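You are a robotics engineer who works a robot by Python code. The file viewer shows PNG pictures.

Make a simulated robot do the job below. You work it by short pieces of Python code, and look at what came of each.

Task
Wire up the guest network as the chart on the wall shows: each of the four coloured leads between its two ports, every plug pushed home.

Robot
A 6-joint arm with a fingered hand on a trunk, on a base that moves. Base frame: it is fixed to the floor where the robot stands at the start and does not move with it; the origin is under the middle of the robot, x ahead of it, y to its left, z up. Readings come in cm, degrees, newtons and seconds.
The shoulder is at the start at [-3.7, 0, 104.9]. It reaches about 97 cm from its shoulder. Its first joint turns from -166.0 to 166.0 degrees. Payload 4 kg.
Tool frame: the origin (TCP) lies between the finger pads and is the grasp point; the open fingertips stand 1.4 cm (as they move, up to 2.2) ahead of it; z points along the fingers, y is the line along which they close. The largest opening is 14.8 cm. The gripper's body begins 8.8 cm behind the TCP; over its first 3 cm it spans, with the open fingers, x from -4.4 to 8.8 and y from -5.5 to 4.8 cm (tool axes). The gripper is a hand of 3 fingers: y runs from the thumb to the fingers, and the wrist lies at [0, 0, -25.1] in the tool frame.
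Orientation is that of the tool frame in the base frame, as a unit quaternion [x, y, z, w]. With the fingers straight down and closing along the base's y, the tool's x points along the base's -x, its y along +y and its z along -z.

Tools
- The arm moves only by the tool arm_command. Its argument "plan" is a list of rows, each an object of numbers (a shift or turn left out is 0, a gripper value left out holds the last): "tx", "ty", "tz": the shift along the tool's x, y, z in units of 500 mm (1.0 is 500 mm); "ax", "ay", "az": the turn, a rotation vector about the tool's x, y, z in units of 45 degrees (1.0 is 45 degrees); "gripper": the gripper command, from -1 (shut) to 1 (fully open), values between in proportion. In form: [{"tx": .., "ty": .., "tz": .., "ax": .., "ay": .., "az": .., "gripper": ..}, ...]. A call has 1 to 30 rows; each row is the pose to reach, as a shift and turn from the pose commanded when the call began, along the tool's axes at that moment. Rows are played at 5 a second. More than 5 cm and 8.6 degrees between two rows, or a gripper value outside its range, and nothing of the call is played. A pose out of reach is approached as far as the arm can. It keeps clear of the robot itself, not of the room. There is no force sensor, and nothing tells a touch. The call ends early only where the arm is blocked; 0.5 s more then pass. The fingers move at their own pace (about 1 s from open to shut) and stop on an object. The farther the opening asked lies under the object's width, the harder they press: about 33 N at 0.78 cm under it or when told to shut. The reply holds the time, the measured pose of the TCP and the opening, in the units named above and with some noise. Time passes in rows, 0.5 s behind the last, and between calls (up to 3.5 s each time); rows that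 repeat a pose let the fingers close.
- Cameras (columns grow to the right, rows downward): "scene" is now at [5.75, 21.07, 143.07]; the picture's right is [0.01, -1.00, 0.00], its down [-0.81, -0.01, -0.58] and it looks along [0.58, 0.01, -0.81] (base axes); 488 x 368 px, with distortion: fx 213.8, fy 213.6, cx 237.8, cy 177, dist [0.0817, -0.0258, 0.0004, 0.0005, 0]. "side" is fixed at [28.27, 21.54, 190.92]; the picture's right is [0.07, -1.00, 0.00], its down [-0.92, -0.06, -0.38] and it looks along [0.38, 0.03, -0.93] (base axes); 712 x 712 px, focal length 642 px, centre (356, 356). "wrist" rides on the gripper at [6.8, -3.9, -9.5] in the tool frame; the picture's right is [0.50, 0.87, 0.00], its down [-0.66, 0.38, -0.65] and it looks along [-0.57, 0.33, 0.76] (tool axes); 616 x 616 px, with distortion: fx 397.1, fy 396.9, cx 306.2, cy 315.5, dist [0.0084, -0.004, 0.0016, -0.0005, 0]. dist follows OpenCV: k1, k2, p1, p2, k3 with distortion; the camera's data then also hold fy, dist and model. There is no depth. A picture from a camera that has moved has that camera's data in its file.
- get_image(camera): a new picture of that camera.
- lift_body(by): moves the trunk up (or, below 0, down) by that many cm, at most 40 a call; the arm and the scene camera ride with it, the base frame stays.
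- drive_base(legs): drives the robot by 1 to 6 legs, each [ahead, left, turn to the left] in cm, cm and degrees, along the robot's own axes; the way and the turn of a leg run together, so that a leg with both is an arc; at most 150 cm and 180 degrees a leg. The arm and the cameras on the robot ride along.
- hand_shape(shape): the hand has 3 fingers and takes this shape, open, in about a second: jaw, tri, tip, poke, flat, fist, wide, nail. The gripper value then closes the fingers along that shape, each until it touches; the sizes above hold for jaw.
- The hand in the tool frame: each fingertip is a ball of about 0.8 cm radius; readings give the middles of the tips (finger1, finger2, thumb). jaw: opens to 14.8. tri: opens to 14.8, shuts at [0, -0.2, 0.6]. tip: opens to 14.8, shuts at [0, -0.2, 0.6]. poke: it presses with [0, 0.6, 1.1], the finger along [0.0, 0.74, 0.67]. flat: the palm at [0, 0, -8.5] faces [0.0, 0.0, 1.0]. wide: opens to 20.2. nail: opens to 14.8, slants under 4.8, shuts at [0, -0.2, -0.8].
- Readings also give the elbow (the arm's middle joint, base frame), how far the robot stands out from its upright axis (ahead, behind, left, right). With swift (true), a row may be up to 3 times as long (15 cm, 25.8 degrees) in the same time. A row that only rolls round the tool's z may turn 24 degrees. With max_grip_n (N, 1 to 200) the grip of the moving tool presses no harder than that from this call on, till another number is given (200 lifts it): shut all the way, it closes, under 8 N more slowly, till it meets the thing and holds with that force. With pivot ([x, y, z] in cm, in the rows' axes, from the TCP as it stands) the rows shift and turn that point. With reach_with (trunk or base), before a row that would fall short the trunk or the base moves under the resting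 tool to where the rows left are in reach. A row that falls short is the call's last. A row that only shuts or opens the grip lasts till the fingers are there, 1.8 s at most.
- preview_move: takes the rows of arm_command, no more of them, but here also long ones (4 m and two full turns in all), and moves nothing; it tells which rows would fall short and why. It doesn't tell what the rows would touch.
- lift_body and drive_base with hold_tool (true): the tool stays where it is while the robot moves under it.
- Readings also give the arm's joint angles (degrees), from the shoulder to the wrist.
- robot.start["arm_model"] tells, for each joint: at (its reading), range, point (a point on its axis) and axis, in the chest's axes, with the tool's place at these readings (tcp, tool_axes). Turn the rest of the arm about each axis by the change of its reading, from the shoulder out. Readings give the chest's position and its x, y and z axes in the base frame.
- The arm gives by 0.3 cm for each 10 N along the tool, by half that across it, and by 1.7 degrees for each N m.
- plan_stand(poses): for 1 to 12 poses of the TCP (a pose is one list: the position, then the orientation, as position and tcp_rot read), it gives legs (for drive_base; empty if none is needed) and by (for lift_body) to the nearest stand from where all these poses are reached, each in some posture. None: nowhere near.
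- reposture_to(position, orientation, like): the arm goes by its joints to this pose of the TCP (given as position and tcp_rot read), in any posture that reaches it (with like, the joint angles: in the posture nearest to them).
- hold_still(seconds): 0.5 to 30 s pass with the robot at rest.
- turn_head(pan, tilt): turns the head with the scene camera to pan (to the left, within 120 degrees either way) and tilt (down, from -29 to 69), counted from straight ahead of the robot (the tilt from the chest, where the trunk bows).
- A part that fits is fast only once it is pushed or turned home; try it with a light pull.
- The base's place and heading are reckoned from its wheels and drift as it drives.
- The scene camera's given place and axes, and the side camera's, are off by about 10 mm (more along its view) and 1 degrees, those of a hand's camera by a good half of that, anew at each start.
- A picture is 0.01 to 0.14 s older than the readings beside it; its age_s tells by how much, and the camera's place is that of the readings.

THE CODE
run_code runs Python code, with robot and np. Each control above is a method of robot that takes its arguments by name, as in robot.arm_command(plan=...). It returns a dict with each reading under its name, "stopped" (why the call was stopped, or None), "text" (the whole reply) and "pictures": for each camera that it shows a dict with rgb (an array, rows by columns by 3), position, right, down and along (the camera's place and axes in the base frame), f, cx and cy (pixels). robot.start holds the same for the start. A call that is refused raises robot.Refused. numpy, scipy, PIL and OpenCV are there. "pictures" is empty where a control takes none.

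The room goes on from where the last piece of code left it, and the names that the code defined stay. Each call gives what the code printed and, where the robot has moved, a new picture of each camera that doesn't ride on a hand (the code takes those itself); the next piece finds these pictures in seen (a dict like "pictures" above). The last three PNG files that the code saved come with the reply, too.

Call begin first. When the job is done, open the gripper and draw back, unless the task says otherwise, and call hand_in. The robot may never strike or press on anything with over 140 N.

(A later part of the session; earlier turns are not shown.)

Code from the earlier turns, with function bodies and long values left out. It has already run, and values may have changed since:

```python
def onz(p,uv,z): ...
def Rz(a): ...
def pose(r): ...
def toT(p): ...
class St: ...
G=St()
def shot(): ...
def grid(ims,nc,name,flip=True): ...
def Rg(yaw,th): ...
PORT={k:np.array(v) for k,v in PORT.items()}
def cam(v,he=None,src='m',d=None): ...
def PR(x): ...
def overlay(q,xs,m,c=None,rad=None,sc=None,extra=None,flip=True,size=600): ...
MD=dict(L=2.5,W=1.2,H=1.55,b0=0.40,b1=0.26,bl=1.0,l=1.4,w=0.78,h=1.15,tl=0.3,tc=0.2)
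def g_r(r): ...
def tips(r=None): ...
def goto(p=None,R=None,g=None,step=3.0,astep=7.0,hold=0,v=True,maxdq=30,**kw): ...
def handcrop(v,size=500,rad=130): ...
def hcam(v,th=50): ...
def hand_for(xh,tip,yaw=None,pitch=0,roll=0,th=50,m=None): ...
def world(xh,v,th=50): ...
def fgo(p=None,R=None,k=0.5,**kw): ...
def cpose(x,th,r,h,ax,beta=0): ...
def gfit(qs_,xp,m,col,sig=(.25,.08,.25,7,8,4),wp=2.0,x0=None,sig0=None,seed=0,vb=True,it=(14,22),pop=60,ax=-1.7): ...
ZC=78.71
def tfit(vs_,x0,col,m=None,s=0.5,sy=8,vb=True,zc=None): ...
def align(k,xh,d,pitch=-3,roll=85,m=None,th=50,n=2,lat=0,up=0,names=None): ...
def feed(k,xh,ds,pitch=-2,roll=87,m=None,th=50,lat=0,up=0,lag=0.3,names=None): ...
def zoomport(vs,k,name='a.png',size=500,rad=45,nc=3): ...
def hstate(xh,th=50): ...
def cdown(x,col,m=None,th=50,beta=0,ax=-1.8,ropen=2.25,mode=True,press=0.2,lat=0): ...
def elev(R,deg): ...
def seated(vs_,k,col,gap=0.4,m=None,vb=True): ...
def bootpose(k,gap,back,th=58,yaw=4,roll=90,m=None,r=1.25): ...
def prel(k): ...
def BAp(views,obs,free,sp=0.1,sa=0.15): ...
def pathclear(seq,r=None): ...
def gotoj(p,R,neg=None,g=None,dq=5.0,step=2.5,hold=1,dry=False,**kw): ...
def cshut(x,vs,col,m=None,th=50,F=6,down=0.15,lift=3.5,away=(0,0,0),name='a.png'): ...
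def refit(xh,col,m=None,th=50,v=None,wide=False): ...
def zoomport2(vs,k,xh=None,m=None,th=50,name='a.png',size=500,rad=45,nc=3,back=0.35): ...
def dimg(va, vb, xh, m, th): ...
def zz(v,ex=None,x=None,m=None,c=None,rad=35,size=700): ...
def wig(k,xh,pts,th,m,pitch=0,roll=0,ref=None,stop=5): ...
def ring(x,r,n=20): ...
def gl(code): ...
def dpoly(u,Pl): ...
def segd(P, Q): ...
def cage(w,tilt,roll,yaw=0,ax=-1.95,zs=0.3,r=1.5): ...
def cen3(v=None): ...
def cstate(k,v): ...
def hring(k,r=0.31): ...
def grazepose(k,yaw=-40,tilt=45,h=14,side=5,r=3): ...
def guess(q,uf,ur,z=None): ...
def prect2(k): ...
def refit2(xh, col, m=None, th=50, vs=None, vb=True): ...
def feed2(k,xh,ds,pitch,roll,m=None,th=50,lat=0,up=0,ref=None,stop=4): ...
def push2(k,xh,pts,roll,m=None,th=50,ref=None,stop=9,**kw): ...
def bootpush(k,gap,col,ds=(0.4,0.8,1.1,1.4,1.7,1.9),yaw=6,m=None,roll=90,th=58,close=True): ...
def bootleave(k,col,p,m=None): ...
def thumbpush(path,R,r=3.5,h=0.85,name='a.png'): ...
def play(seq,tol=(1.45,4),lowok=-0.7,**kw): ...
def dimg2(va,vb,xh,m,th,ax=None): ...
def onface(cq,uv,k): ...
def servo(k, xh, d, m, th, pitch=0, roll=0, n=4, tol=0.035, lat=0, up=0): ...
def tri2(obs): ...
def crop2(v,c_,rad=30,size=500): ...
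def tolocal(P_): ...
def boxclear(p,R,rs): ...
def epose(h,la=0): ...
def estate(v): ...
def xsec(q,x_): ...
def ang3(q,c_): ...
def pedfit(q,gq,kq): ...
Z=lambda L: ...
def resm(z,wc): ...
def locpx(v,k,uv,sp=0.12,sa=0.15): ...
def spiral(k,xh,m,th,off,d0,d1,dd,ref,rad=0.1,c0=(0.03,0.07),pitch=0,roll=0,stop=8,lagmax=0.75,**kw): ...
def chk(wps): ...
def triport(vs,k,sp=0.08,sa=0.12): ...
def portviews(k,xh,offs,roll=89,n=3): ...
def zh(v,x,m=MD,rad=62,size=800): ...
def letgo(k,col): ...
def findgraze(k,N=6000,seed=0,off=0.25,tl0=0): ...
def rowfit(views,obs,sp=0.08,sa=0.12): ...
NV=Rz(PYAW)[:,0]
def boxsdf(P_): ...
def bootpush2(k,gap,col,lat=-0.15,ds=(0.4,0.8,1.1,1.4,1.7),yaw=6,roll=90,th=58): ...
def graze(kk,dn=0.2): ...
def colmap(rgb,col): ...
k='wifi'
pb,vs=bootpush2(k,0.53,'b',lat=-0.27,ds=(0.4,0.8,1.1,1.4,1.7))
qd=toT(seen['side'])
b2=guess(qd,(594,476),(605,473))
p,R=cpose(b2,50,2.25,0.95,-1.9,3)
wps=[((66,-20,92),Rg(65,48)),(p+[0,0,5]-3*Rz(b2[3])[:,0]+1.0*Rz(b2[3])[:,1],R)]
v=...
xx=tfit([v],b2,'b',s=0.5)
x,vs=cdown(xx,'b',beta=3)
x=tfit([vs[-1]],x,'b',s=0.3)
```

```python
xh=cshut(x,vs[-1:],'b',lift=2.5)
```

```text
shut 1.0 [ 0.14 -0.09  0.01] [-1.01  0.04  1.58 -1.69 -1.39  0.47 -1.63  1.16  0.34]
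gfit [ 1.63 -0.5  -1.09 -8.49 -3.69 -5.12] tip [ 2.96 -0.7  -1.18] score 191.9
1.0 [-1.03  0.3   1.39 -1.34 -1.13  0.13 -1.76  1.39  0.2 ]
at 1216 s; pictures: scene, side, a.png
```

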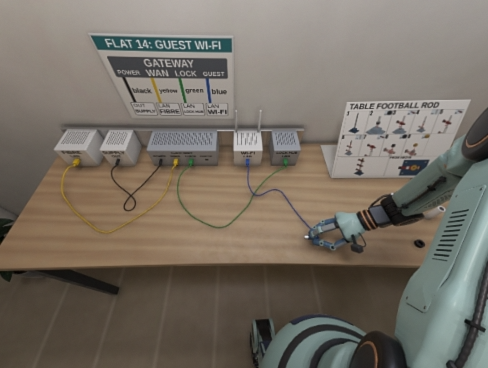

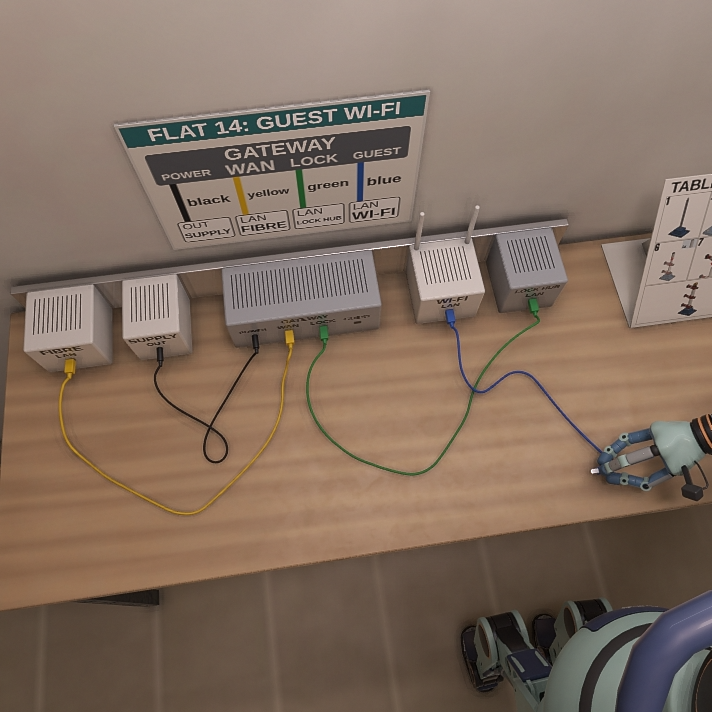

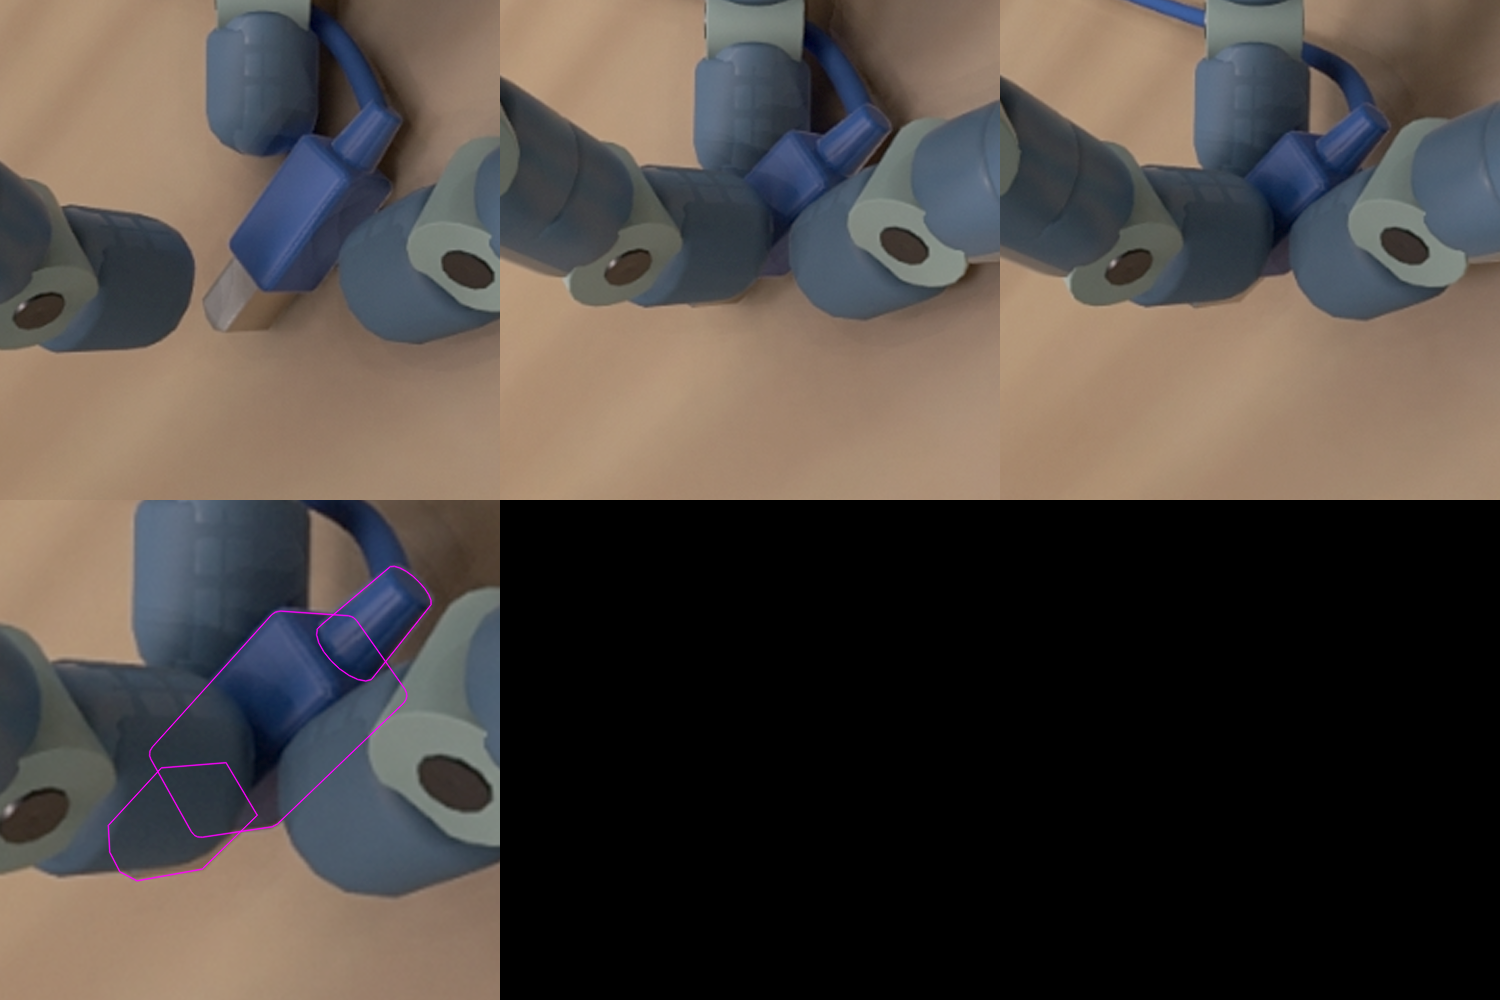

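```python
zgrip=G.p[2]-2.5
wps=[(np.r_[49.5,-20,G.p[2]],Rz(6)@G.R),(np.r_[49,-9,G.p[2]-0.8],Rz(10)@G.R)]
if chk(wps):
    for a,b in wps: fgo(a,b,step=1.0,astep=4,v=False)
    fgo(hold=2); xh2,v=refit(xh,'b',wide=True); print(world(xh2,v))
    grid([v['rgb'],overlay(hcam(v),xh2,MD,size=616,rad=85,flip=False)],2,'a.png',False)
```

```text
True 2.8 [  18.   51.    0.  120. -122.  -54.   63.] elbow 120 box 17.7 low 2.5
True 2.7 [   2.   52.    0.  121. -109.  -51.   62.] elbow 121 box 18.3 low 1.6
at [49.09 -9.08 81.73] err [ 0.05 -0.04  0.05] ang 0.21 w 0.99 q [1.6, 51.6, 0.0, 121.3, -108.9, -50.3, 61.7]
gfit [ 1.68 -0.53 -1.2  -7.67 -4.68 -4.72] tip [ 3.01 -0.71 -1.31] score 187.3
[48.88 -7.23 80.5  98.25 -4.96 -4.67]
at 1223 s; pictures: scene, side, a.png
```

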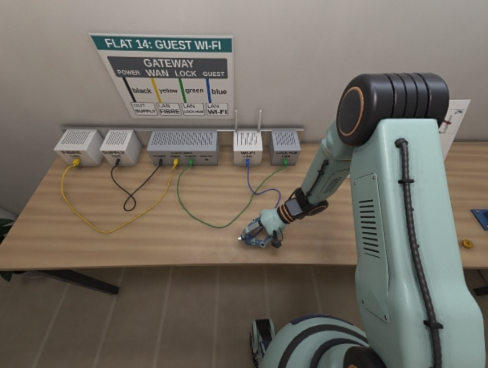

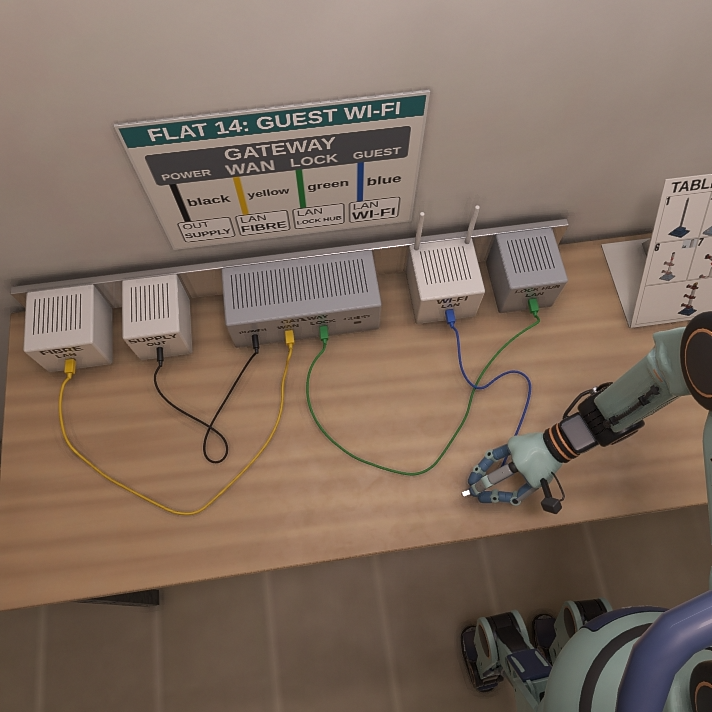

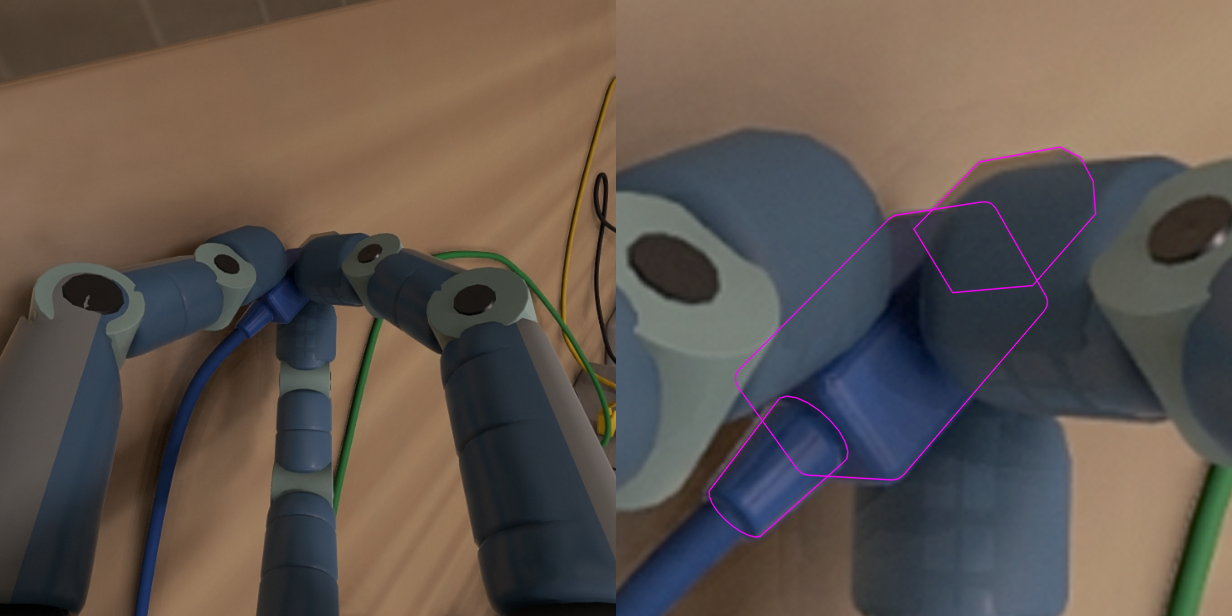

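```python
w=world(xh2,v)
r=goto(G.p-[0,0,w[2]-ZC+0.03],step=0.3,hold=1,v=False); print(pose(r)[0]-G.p, G.p[2]-zgrip)
goto(g=g_r(2.25),hold=3,v=False); va=shot()
goto(G.p+[0,0,1.0],step=0.5,hold=1,v=False); vb=shot()
w[4:]=0; b2=tfit([vb],w,'b',s=0.5)
grid([handcrop(va),overlay(cam(vb),b2,MD,size=500,flip=False)],2,'a.png',False)
```

```text
[-0.16  0.04  0.04] -0.06329539995712707
gfit [ 48.7   -7.29  78.71 100.27   0.     0.  ] tip [48.46 -5.96 78.71] score 393.3
at 1228 s; pictures: scene, side, a.png
```

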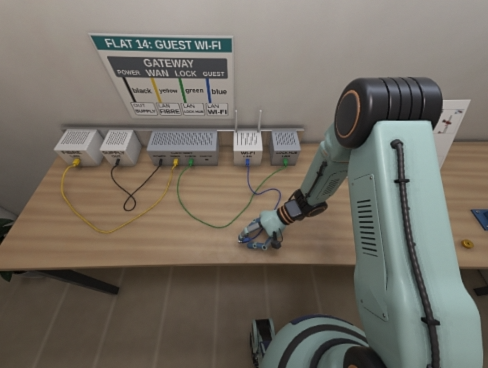

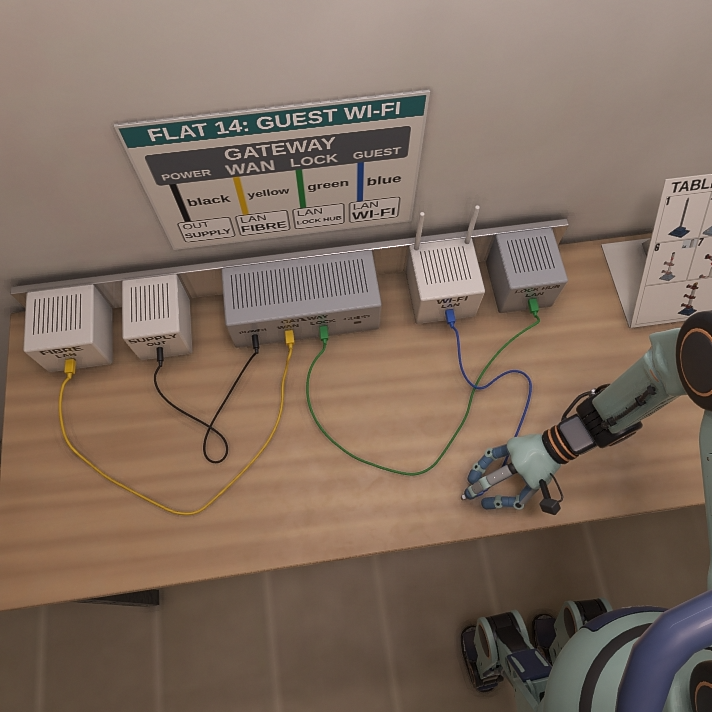

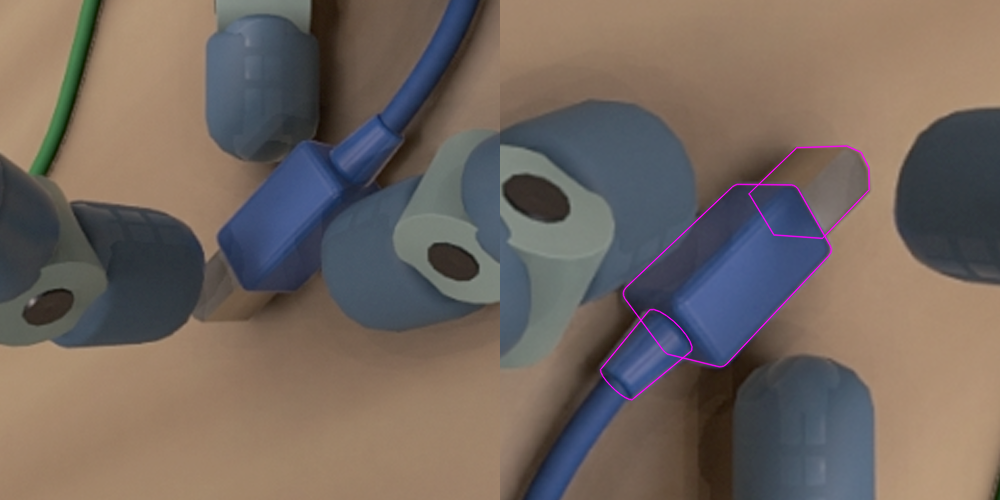

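```python
x,vs=cdown(b2,'b',beta=3)
x=tfit([vs[-1]],x,'b',s=0.3)
xh=cshut(x,vs[-1:],'b',lift=2.5)
```

```text
gfit [48.7  -7.49 78.71 99.78  0.    0.  ] tip [48.47 -6.16 78.71] score 409.1
down [-0.05 -0.11  0.27] [ 0.03  0.04  2.82 -2.18 -1.83  0.24 -1.99  1.82  0.31]
gfit [ 48.67  -7.43  78.71 100.07   0.     0.  ] tip [48.43 -6.1  78.71] score 387.2
shut 1.3 [-0.17  0.07 -0.  ] [-1.11  0.02  1.55 -1.82 -1.3   0.48 -1.78  1.25  0.46]
gfit [ 1.84 -0.09 -1.15 -1.26 -7.83  1.76] tip [ 3.18 -0.12 -1.34] score 202.9
1.2 [-1.36  0.17  1.24 -1.97 -1.2   0.05 -1.8   1.16 -0.08]
at 1234 s; pictures: scene, side, a.png
```

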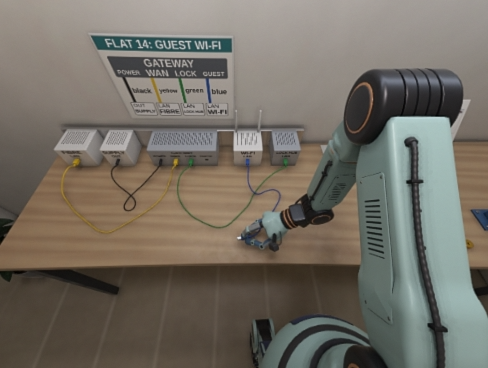

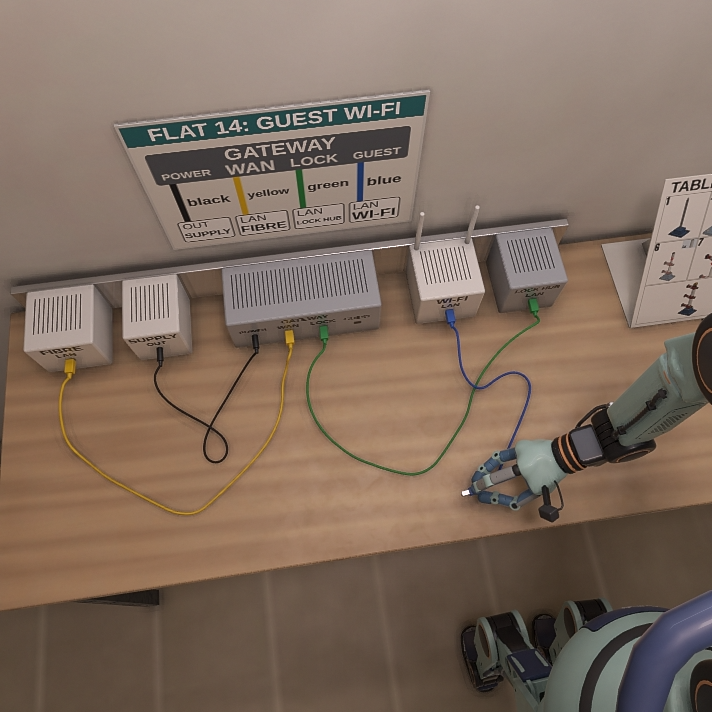

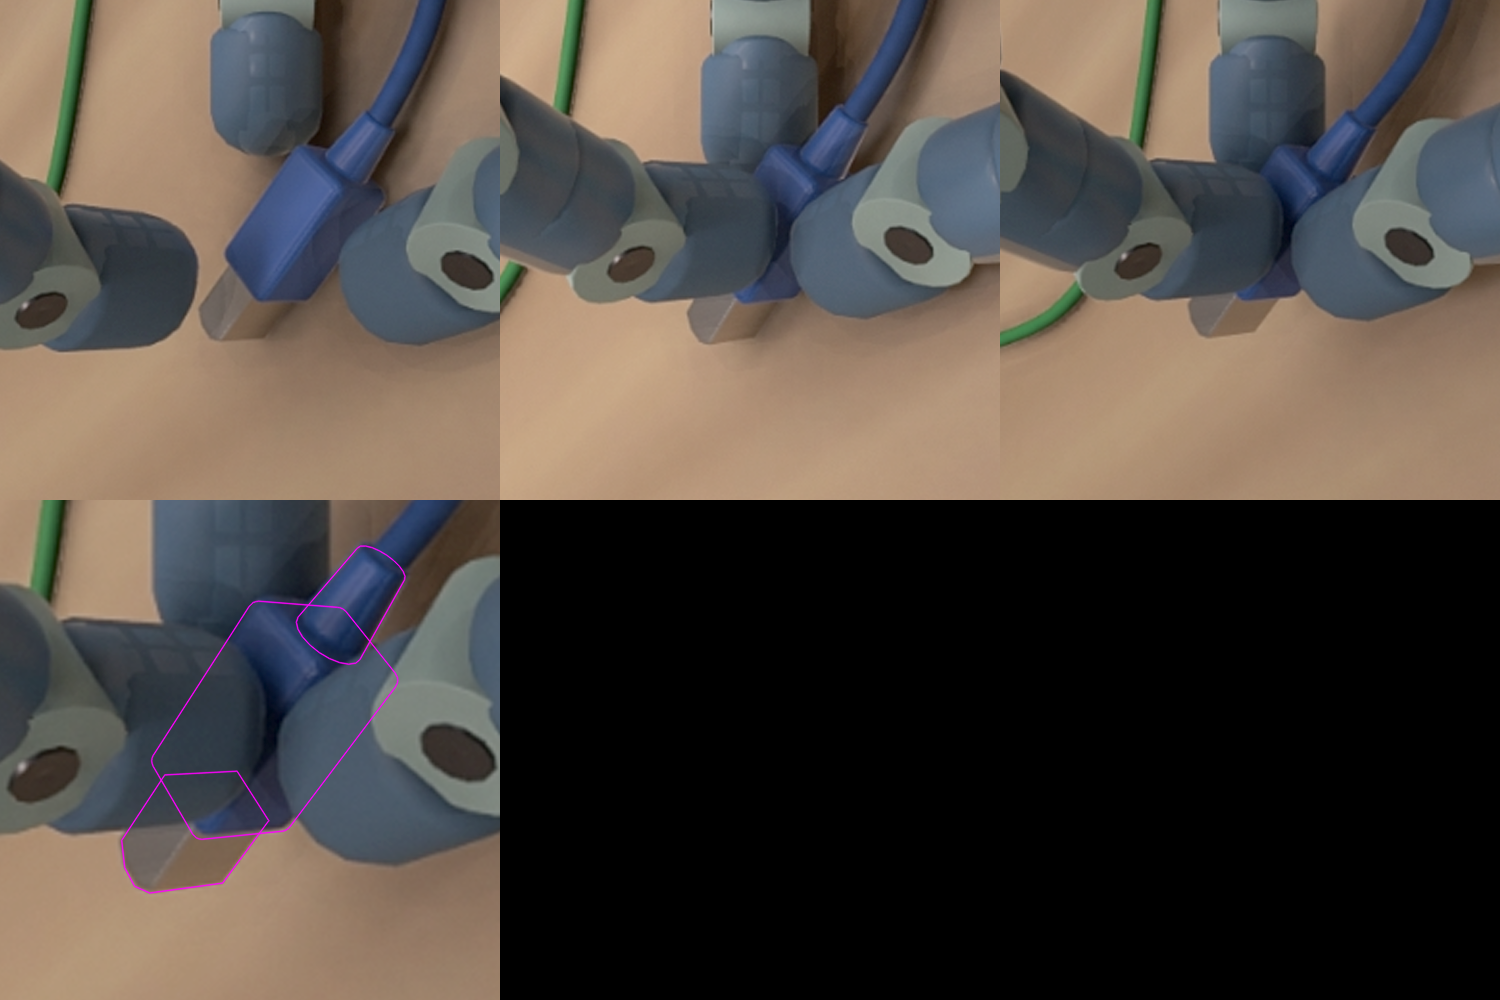

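```python
goto(G.p-[0,0,2.45],step=0.4,hold=1,v=False); w=world(xh,shot()); print(w)
goto(g=g_r(2.25),hold=3,v=False)
goto(G.p+[0,0,1.0],step=0.5,hold=1,v=False); vb=shot()
w[4:]=0; b2=tfit([vb],w,'b',s=0.5)
x,vs=cdown(b2,'b',beta=4,press=0.3)
x=tfit([vs[-1]],x,'b',s=0.3)
zt=((tips()-x[:3])@PR(x))[1:,2].mean(); print('tip height',zt, 'cmd z',G.p[2])
xh=cshut(x,vs[-1:],'b',lift=2.5,down=0.15+max(0,min(0.12,zt-0.15)))
```

```text
[48.83 -7.15 78.7  95.57 -7.61  1.78]
gfit [48.94 -7.08 78.71 99.39  0.    0.  ] tip [48.72 -5.75 78.71] score 474.4
gfit [48.8  -7.07 78.71 99.06  0.    0.  ] tip [48.59 -5.74 78.71] score 400.6
down [-0.06 -0.08  0.27] [ 0.13 -0.06  2.71 -2.1  -1.97  0.19 -2.01  1.89  0.3 ]
gfit [48.72 -7.13 78.71 98.94  0.    0.  ] tip [48.51 -5.8  78.71] score 402.7
tip height 0.2412834336928853 cmd z 79.90257461791697
shut 1.36 [-0.13 -0.12  0.02] [-1.08 -0.2   1.55 -1.9  -1.46  0.   -1.97  1.04  0.11]
gfit [ 1.86  0.   -1.    0.66 -6.36  0.44] tip [ 3.2   0.02 -1.15] score 223.0
1.29 [-1.07  0.05  1.32 -1.9  -1.3  -0.12 -1.81  1.22 -0.12]
at 1245 s; pictures: scene, side, a.png
```

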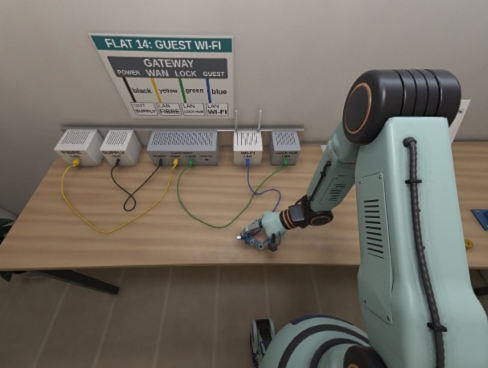

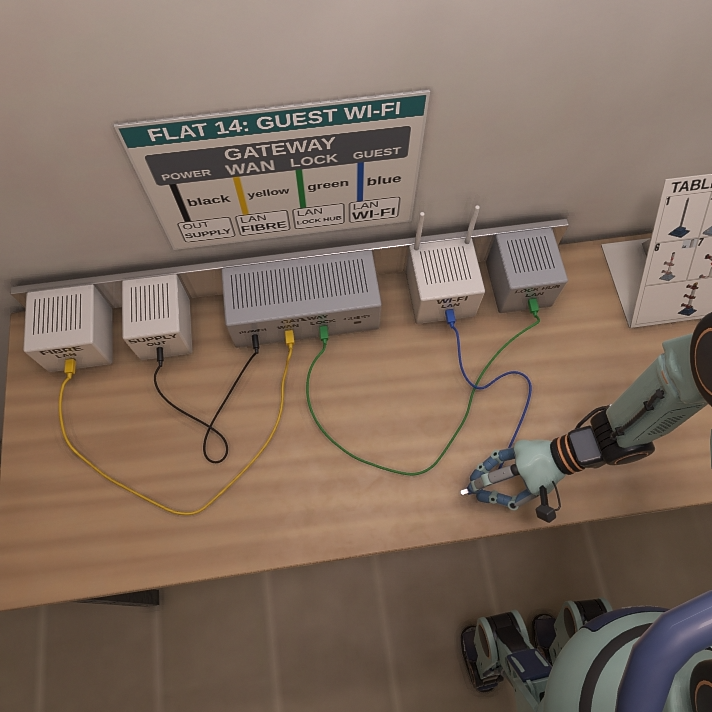

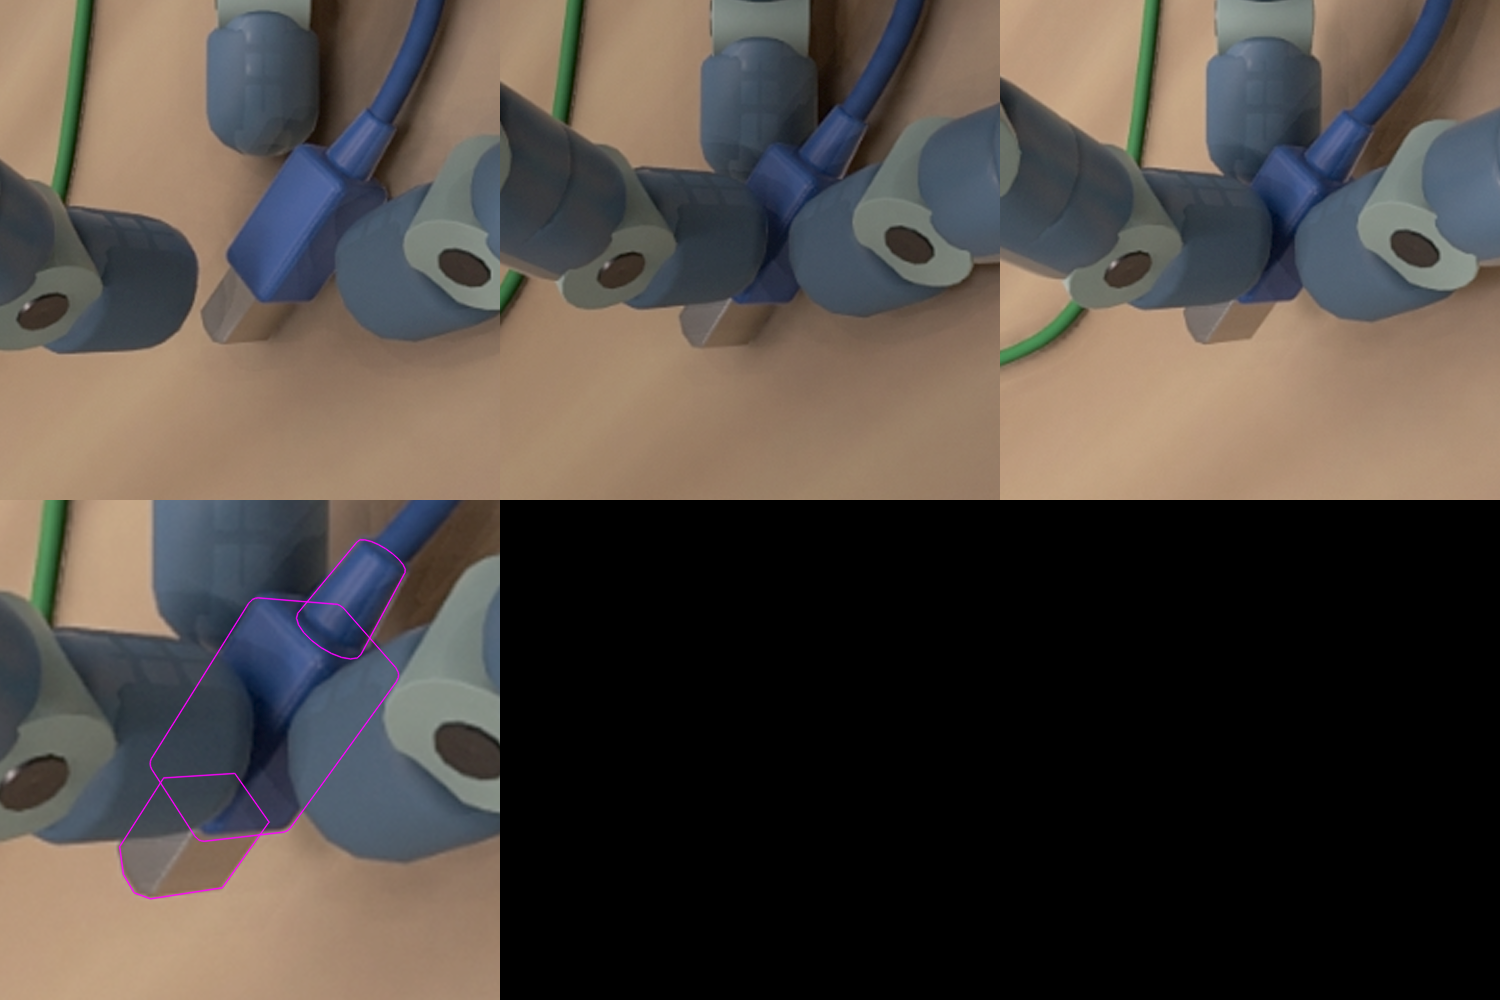

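```python
k='guest'; v_ref=shot()
wps=[((57,3,84),Rg(72,50)),hand_for(xh,PORT[k]-11*NV+[0,0,3.5],yaw=28,pitch=-2.5,roll=42),hand_for(xh,PORT[k]-7*NV+[0,0,3.5],pitch=-2.5,roll=89)]
if chk(wps):
    for a,b in wps: fgo(a,b,step=1.0,astep=4,v=False)
    fgo(hold=2)
    xh2,v=refit(xh,'b',wide=True); print(xh,hstate(xh2))
    grid([v['rgb'],overlay(hcam(v),xh2,MD,size=616,rad=85,flip=False)],2,'a.png',False)
```

```text
True 5.0 [-17.  48.   0. 126. -55. -48.  60.] elbow 128 box 21.6 low 2.4
True 4.2 [-19.  52.   0. 116. -35. -56. 111.] elbow 126 box 10.9 low 4.2
True 3.7 [-26.  68.   0. 109.  -7. -88. 148.] elbow 116 box 8.1 low 3.3
at [72.15  5.93 86.39] err [-0.02 -0.02 -0.06] ang 0.23 w 1.21 q [-26.5, 67.9, 0.0, 108.8, -6.4, -88.0, 147.8]
gfit [ 1.86  0.02 -0.96  2.92 -5.38 -1.49] tip [ 3.2   0.09 -1.09] score 201.6
[ 1.86  0.   -1.    0.66 -6.36  0.44] [-1.05  0.02  1.3  -1.89 -1.37 -0.11 -1.8   1.17  0.03]
at 1256 s; pictures: scene, side, a.png
```

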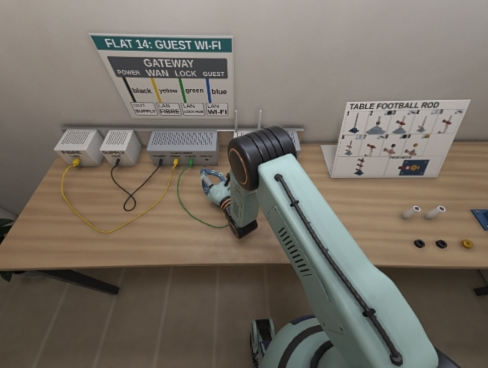

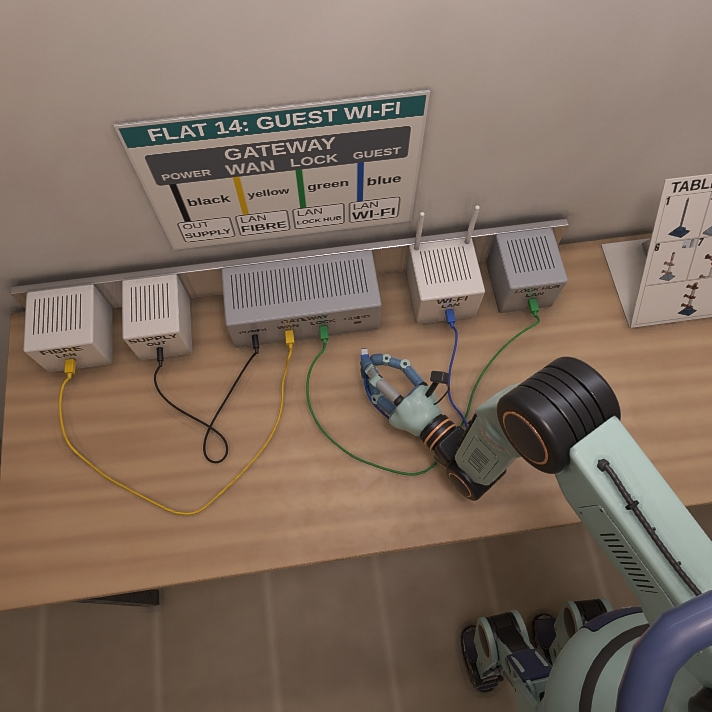

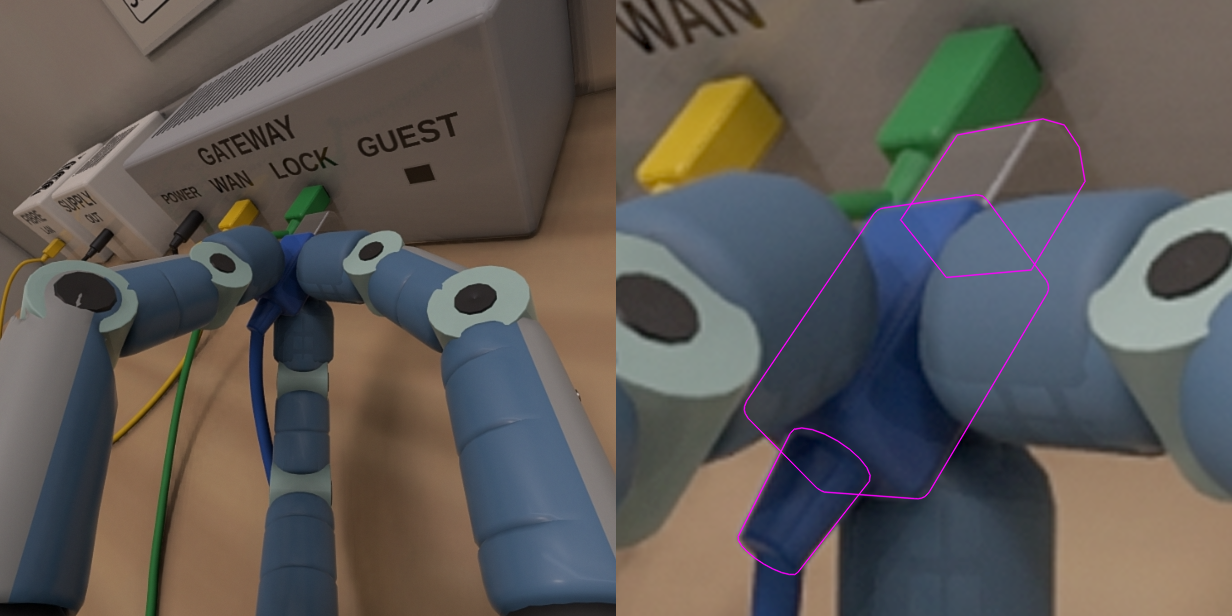

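```python
xh=xh2
vsG=[v]+portviews(k,xh,[(-7.5,4.0,2.5),(-3,1.8,1.6),(-4,-1.5,2),(-2,0,0.9)],n=1)
Pg=triport(vsG,k); print(PORT[k])
vv=[vsG[1],vsG[-1],vsG[3]]
xa=refit2(xh,'b',vs=vv); print(hstate(xa))
xb=gfit([hcam(v) for v in vv],xa,MD,'b',sig=(.3,.06,.3,6,9,6),sig0=(.08,.05,.12,2,3,2.5),it=(10,18),pop=50); print(hstate(xb))
grid([zh(vv[2],xa),zh(vv[2],xb)],2,'a.png',False)
for pt,ro in((-2,90),(-4,89),(-4,92)):
    print(pt,ro,boxclear(*hand_for(xa,PORT[k]+1.4*NV,pitch=pt,roll=ro),[1.3]*3))
```

```text
0 [82.49  6.89 82.63] (np.float64(1.3333333333333333), np.float64(0.9333333333333333)) [66.67 -2.16 93.06]
1 [82.49  6.8  82.79] (np.float64(1.2666666666666666), np.float64(0.9)) [67.05  1.47 92.27]
2 [82.49  6.86 82.84] (np.float64(1.2666666666666666), np.float64(0.9)) [71.62 -0.68 91.63]
3 [82.49  6.86 82.74] (np.float64(1.3333333333333333), np.float64(0.9)) [70.27 -4.08 91.96]
4 [82.49  6.85 82.73] (np.float64(1.3), np.float64(0.9333333333333333)) [72.35 -2.46 90.68]
guest [82.45  6.83 82.77] delta [-0.03  0.22 -0.07] sd [0.2  0.14 0.15] cost 1.3862847274584729
[82.49  6.61 82.84]
gfit [ 1.94 -0.05 -1.11  3.73 -4.7   0.35] tip [ 3.28  0.04 -1.22] score 189.1
[-1.12  0.15  1.45 -1.99 -1.27  0.09 -1.87  1.27  0.15]
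gfit [ 1.92 -0.03 -1.09  3.33 -5.36  0.63] tip [ 3.26  0.04 -1.21] score 190.6
[-1.12  0.14  1.42 -1.97 -1.3   0.05 -1.86  1.24  0.11]
-2 90 (-0.13, 0, 0.29, 6)
-4 89 (-0.14, 0, 0.6, 6)
-4 92 (-0.14, 0, 0.54, 6)
at 1262 s; pictures: scene, side, a.png
```

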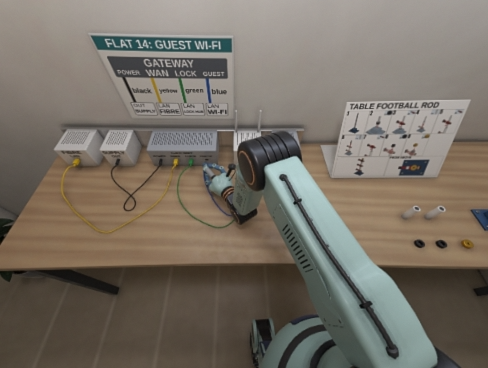

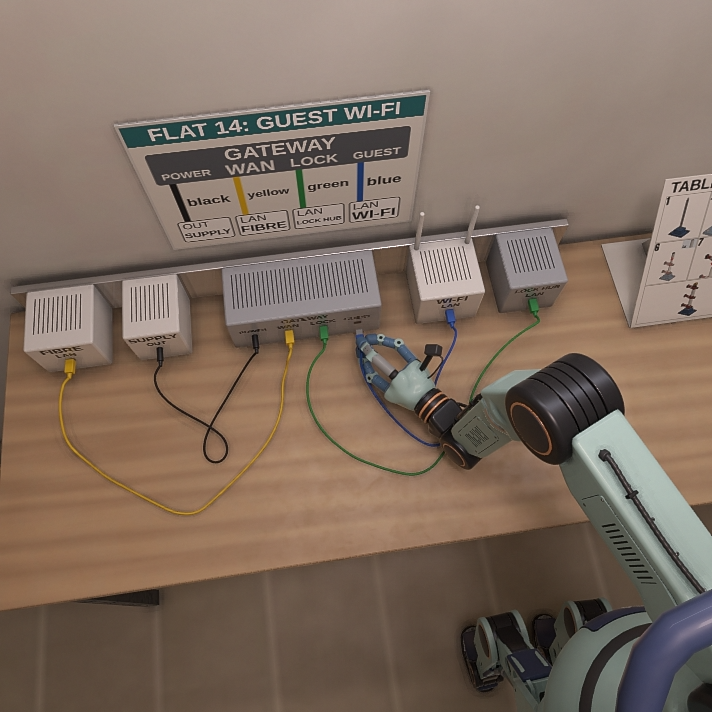

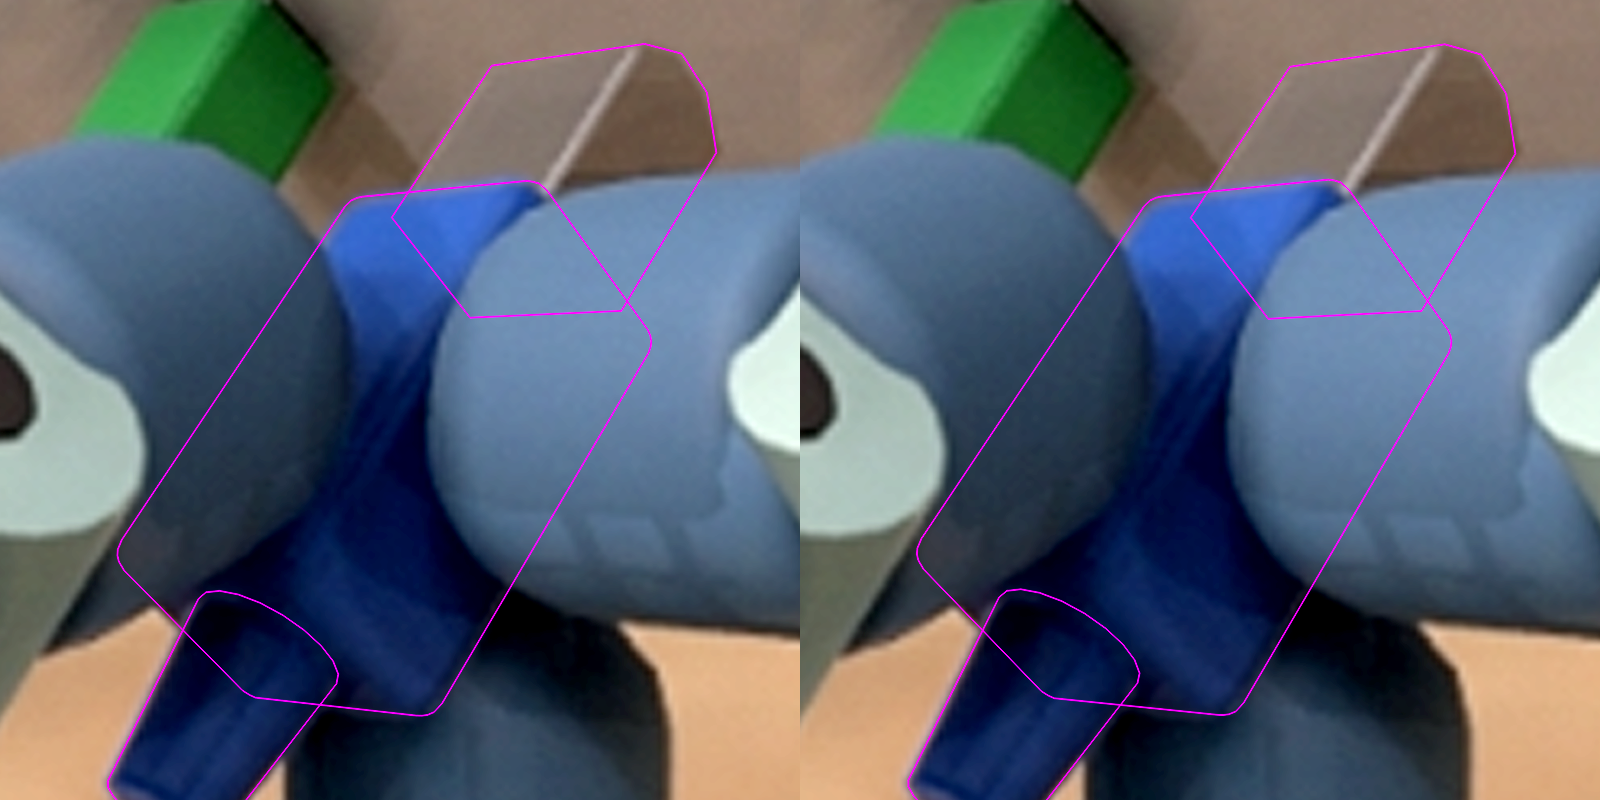

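```python
PORT['guest']=np.array([82.45,6.82,82.78]); xh=(xa+xb)/2
v=align(k,xh,-1.3,pitch=-3,roll=90.5,up=0.3,n=1,names=[k])
v=align(k,xh,-1.1,pitch=-3,roll=90.5,n=2,names=[k])
vs=feed(k,xh,[-0.5,-0.15],pitch=-3,roll=90.5,names=[k])
print(dimg(vv[1],vs[-1],xh,MD,50))
grid([zz(q,[prect2(k)],c=PORT[k]-0.3*NV,rad=40,size=600) for q in (v,vs[0],vs[1])],3,'a.png',False)
```

```text
rel [-1.21  0.25  0.24] [ 0.02 -3.07 90.58] ['guest'] [ 0.06 -0.08 -0.02] meas-cmd [ 0.04  0.32 -0.03]
rel [-1.09 -0.05  0.01] [ 0.01 -3.06 90.47] ['guest'] [-0.08  0.07 -0.01] meas-cmd [ 0.09 -0.12  0.02]
rel [-1.1  -0.06 -0.  ] [ 0.   -3.07 90.47] ['guest'] [-0.08  0.07 -0.01] meas-cmd [ 0.09 -0.13  0.01]
-0.5 [-0.56 -0.08 -0.  ] [ 0.04 -3.15 90.54] ['guest'] w 1.21
-0.15 [ 0.   -0.15  0.1 ] [ 0.02 -3.04 90.51] [] w 1.21
(array([0, 0]), 0.99)
at 1266 s; pictures: scene, side, a.png
```

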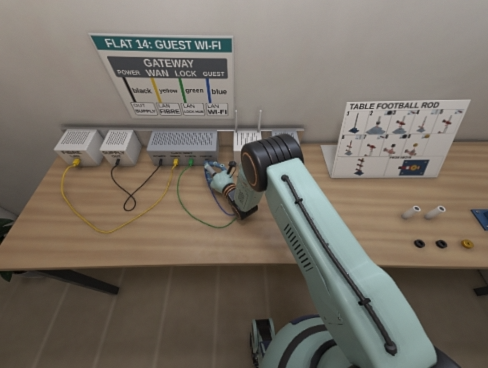

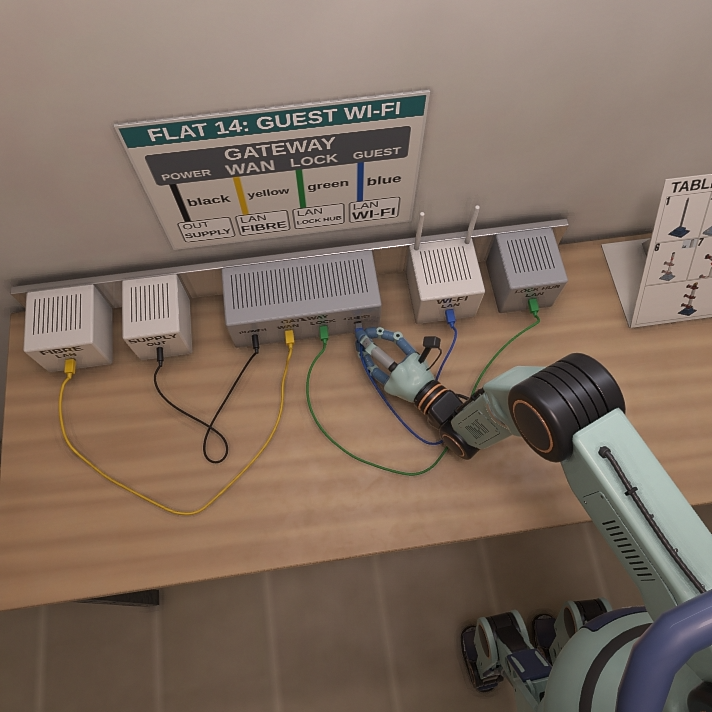

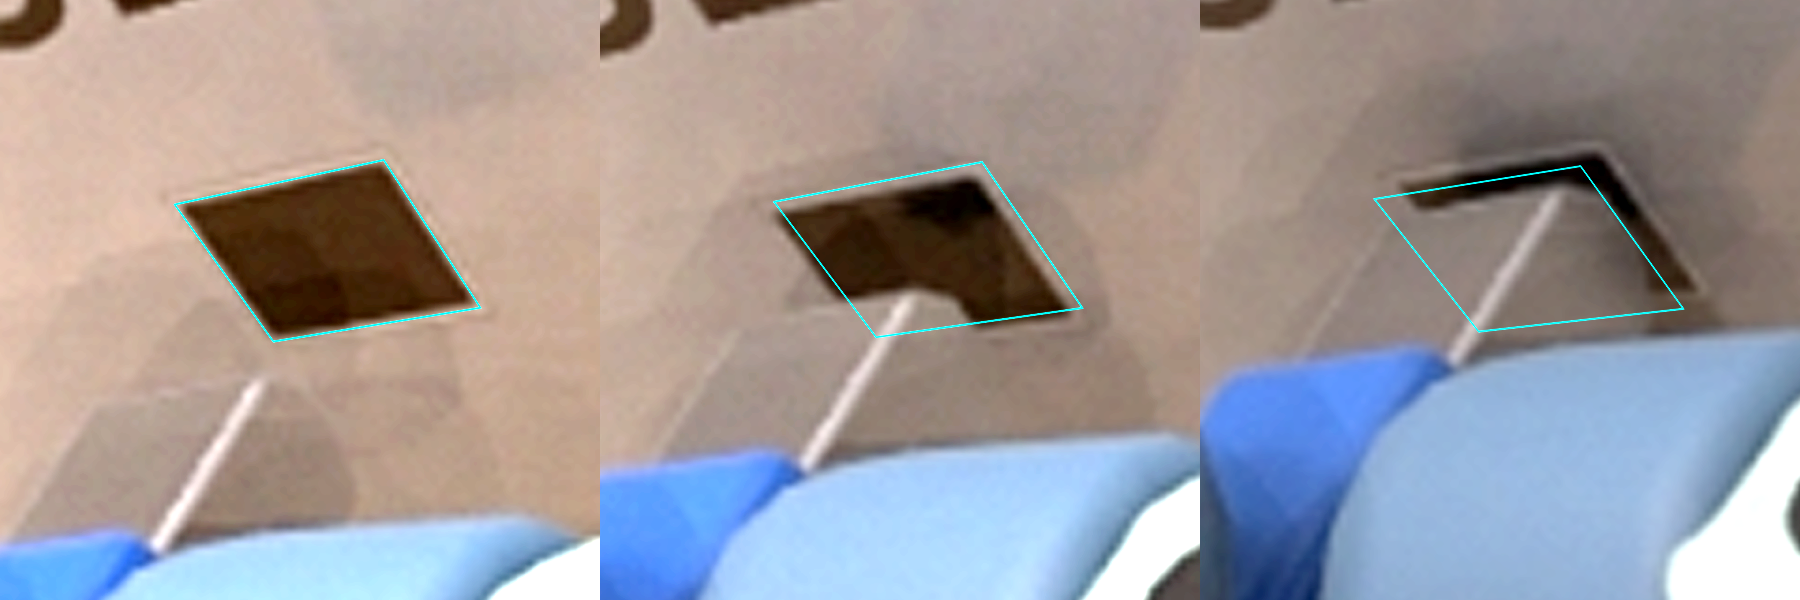

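```python
v0=vs[-1]
o=feed2(k,xh,[0.0,0.15,0.3,0.45,0.65],-3,90.5,lat=0.0,up=-0.04,ref=v0)
grid([zz(q,None,c=PORT[k]-0.3*NV,rad=40,size=500) for q in o],3,'a.png',False)
```

```text
0.0 [0.04 0.   0.01] [ 0.05 -3.07 90.45] 0 w 1.21 (array([0, 0]), 1.0)
0.15 [ 0.13 -0.07  0.05] [-0.03 -3.05 90.46] 0 w 1.21 (array([0, 0]), 1.0)
0.3 [ 0.29 -0.04  0.14] [ 0.07 -3.   90.53] 0 w 1.21 (array([0, 0]), 0.99)
0.45 [ 0.41  0.02 -0.16] [ 0.08 -3.13 90.35] 0 w 1.21 (array([0, 1]), 0.99)
0.65 [ 0.62 -0.06 -0.03] [ 0.03 -3.18 90.52] 0 w 1.25 (array([-1,  3]), 0.98)
at 1269 s; pictures: scene, side, a.png
```

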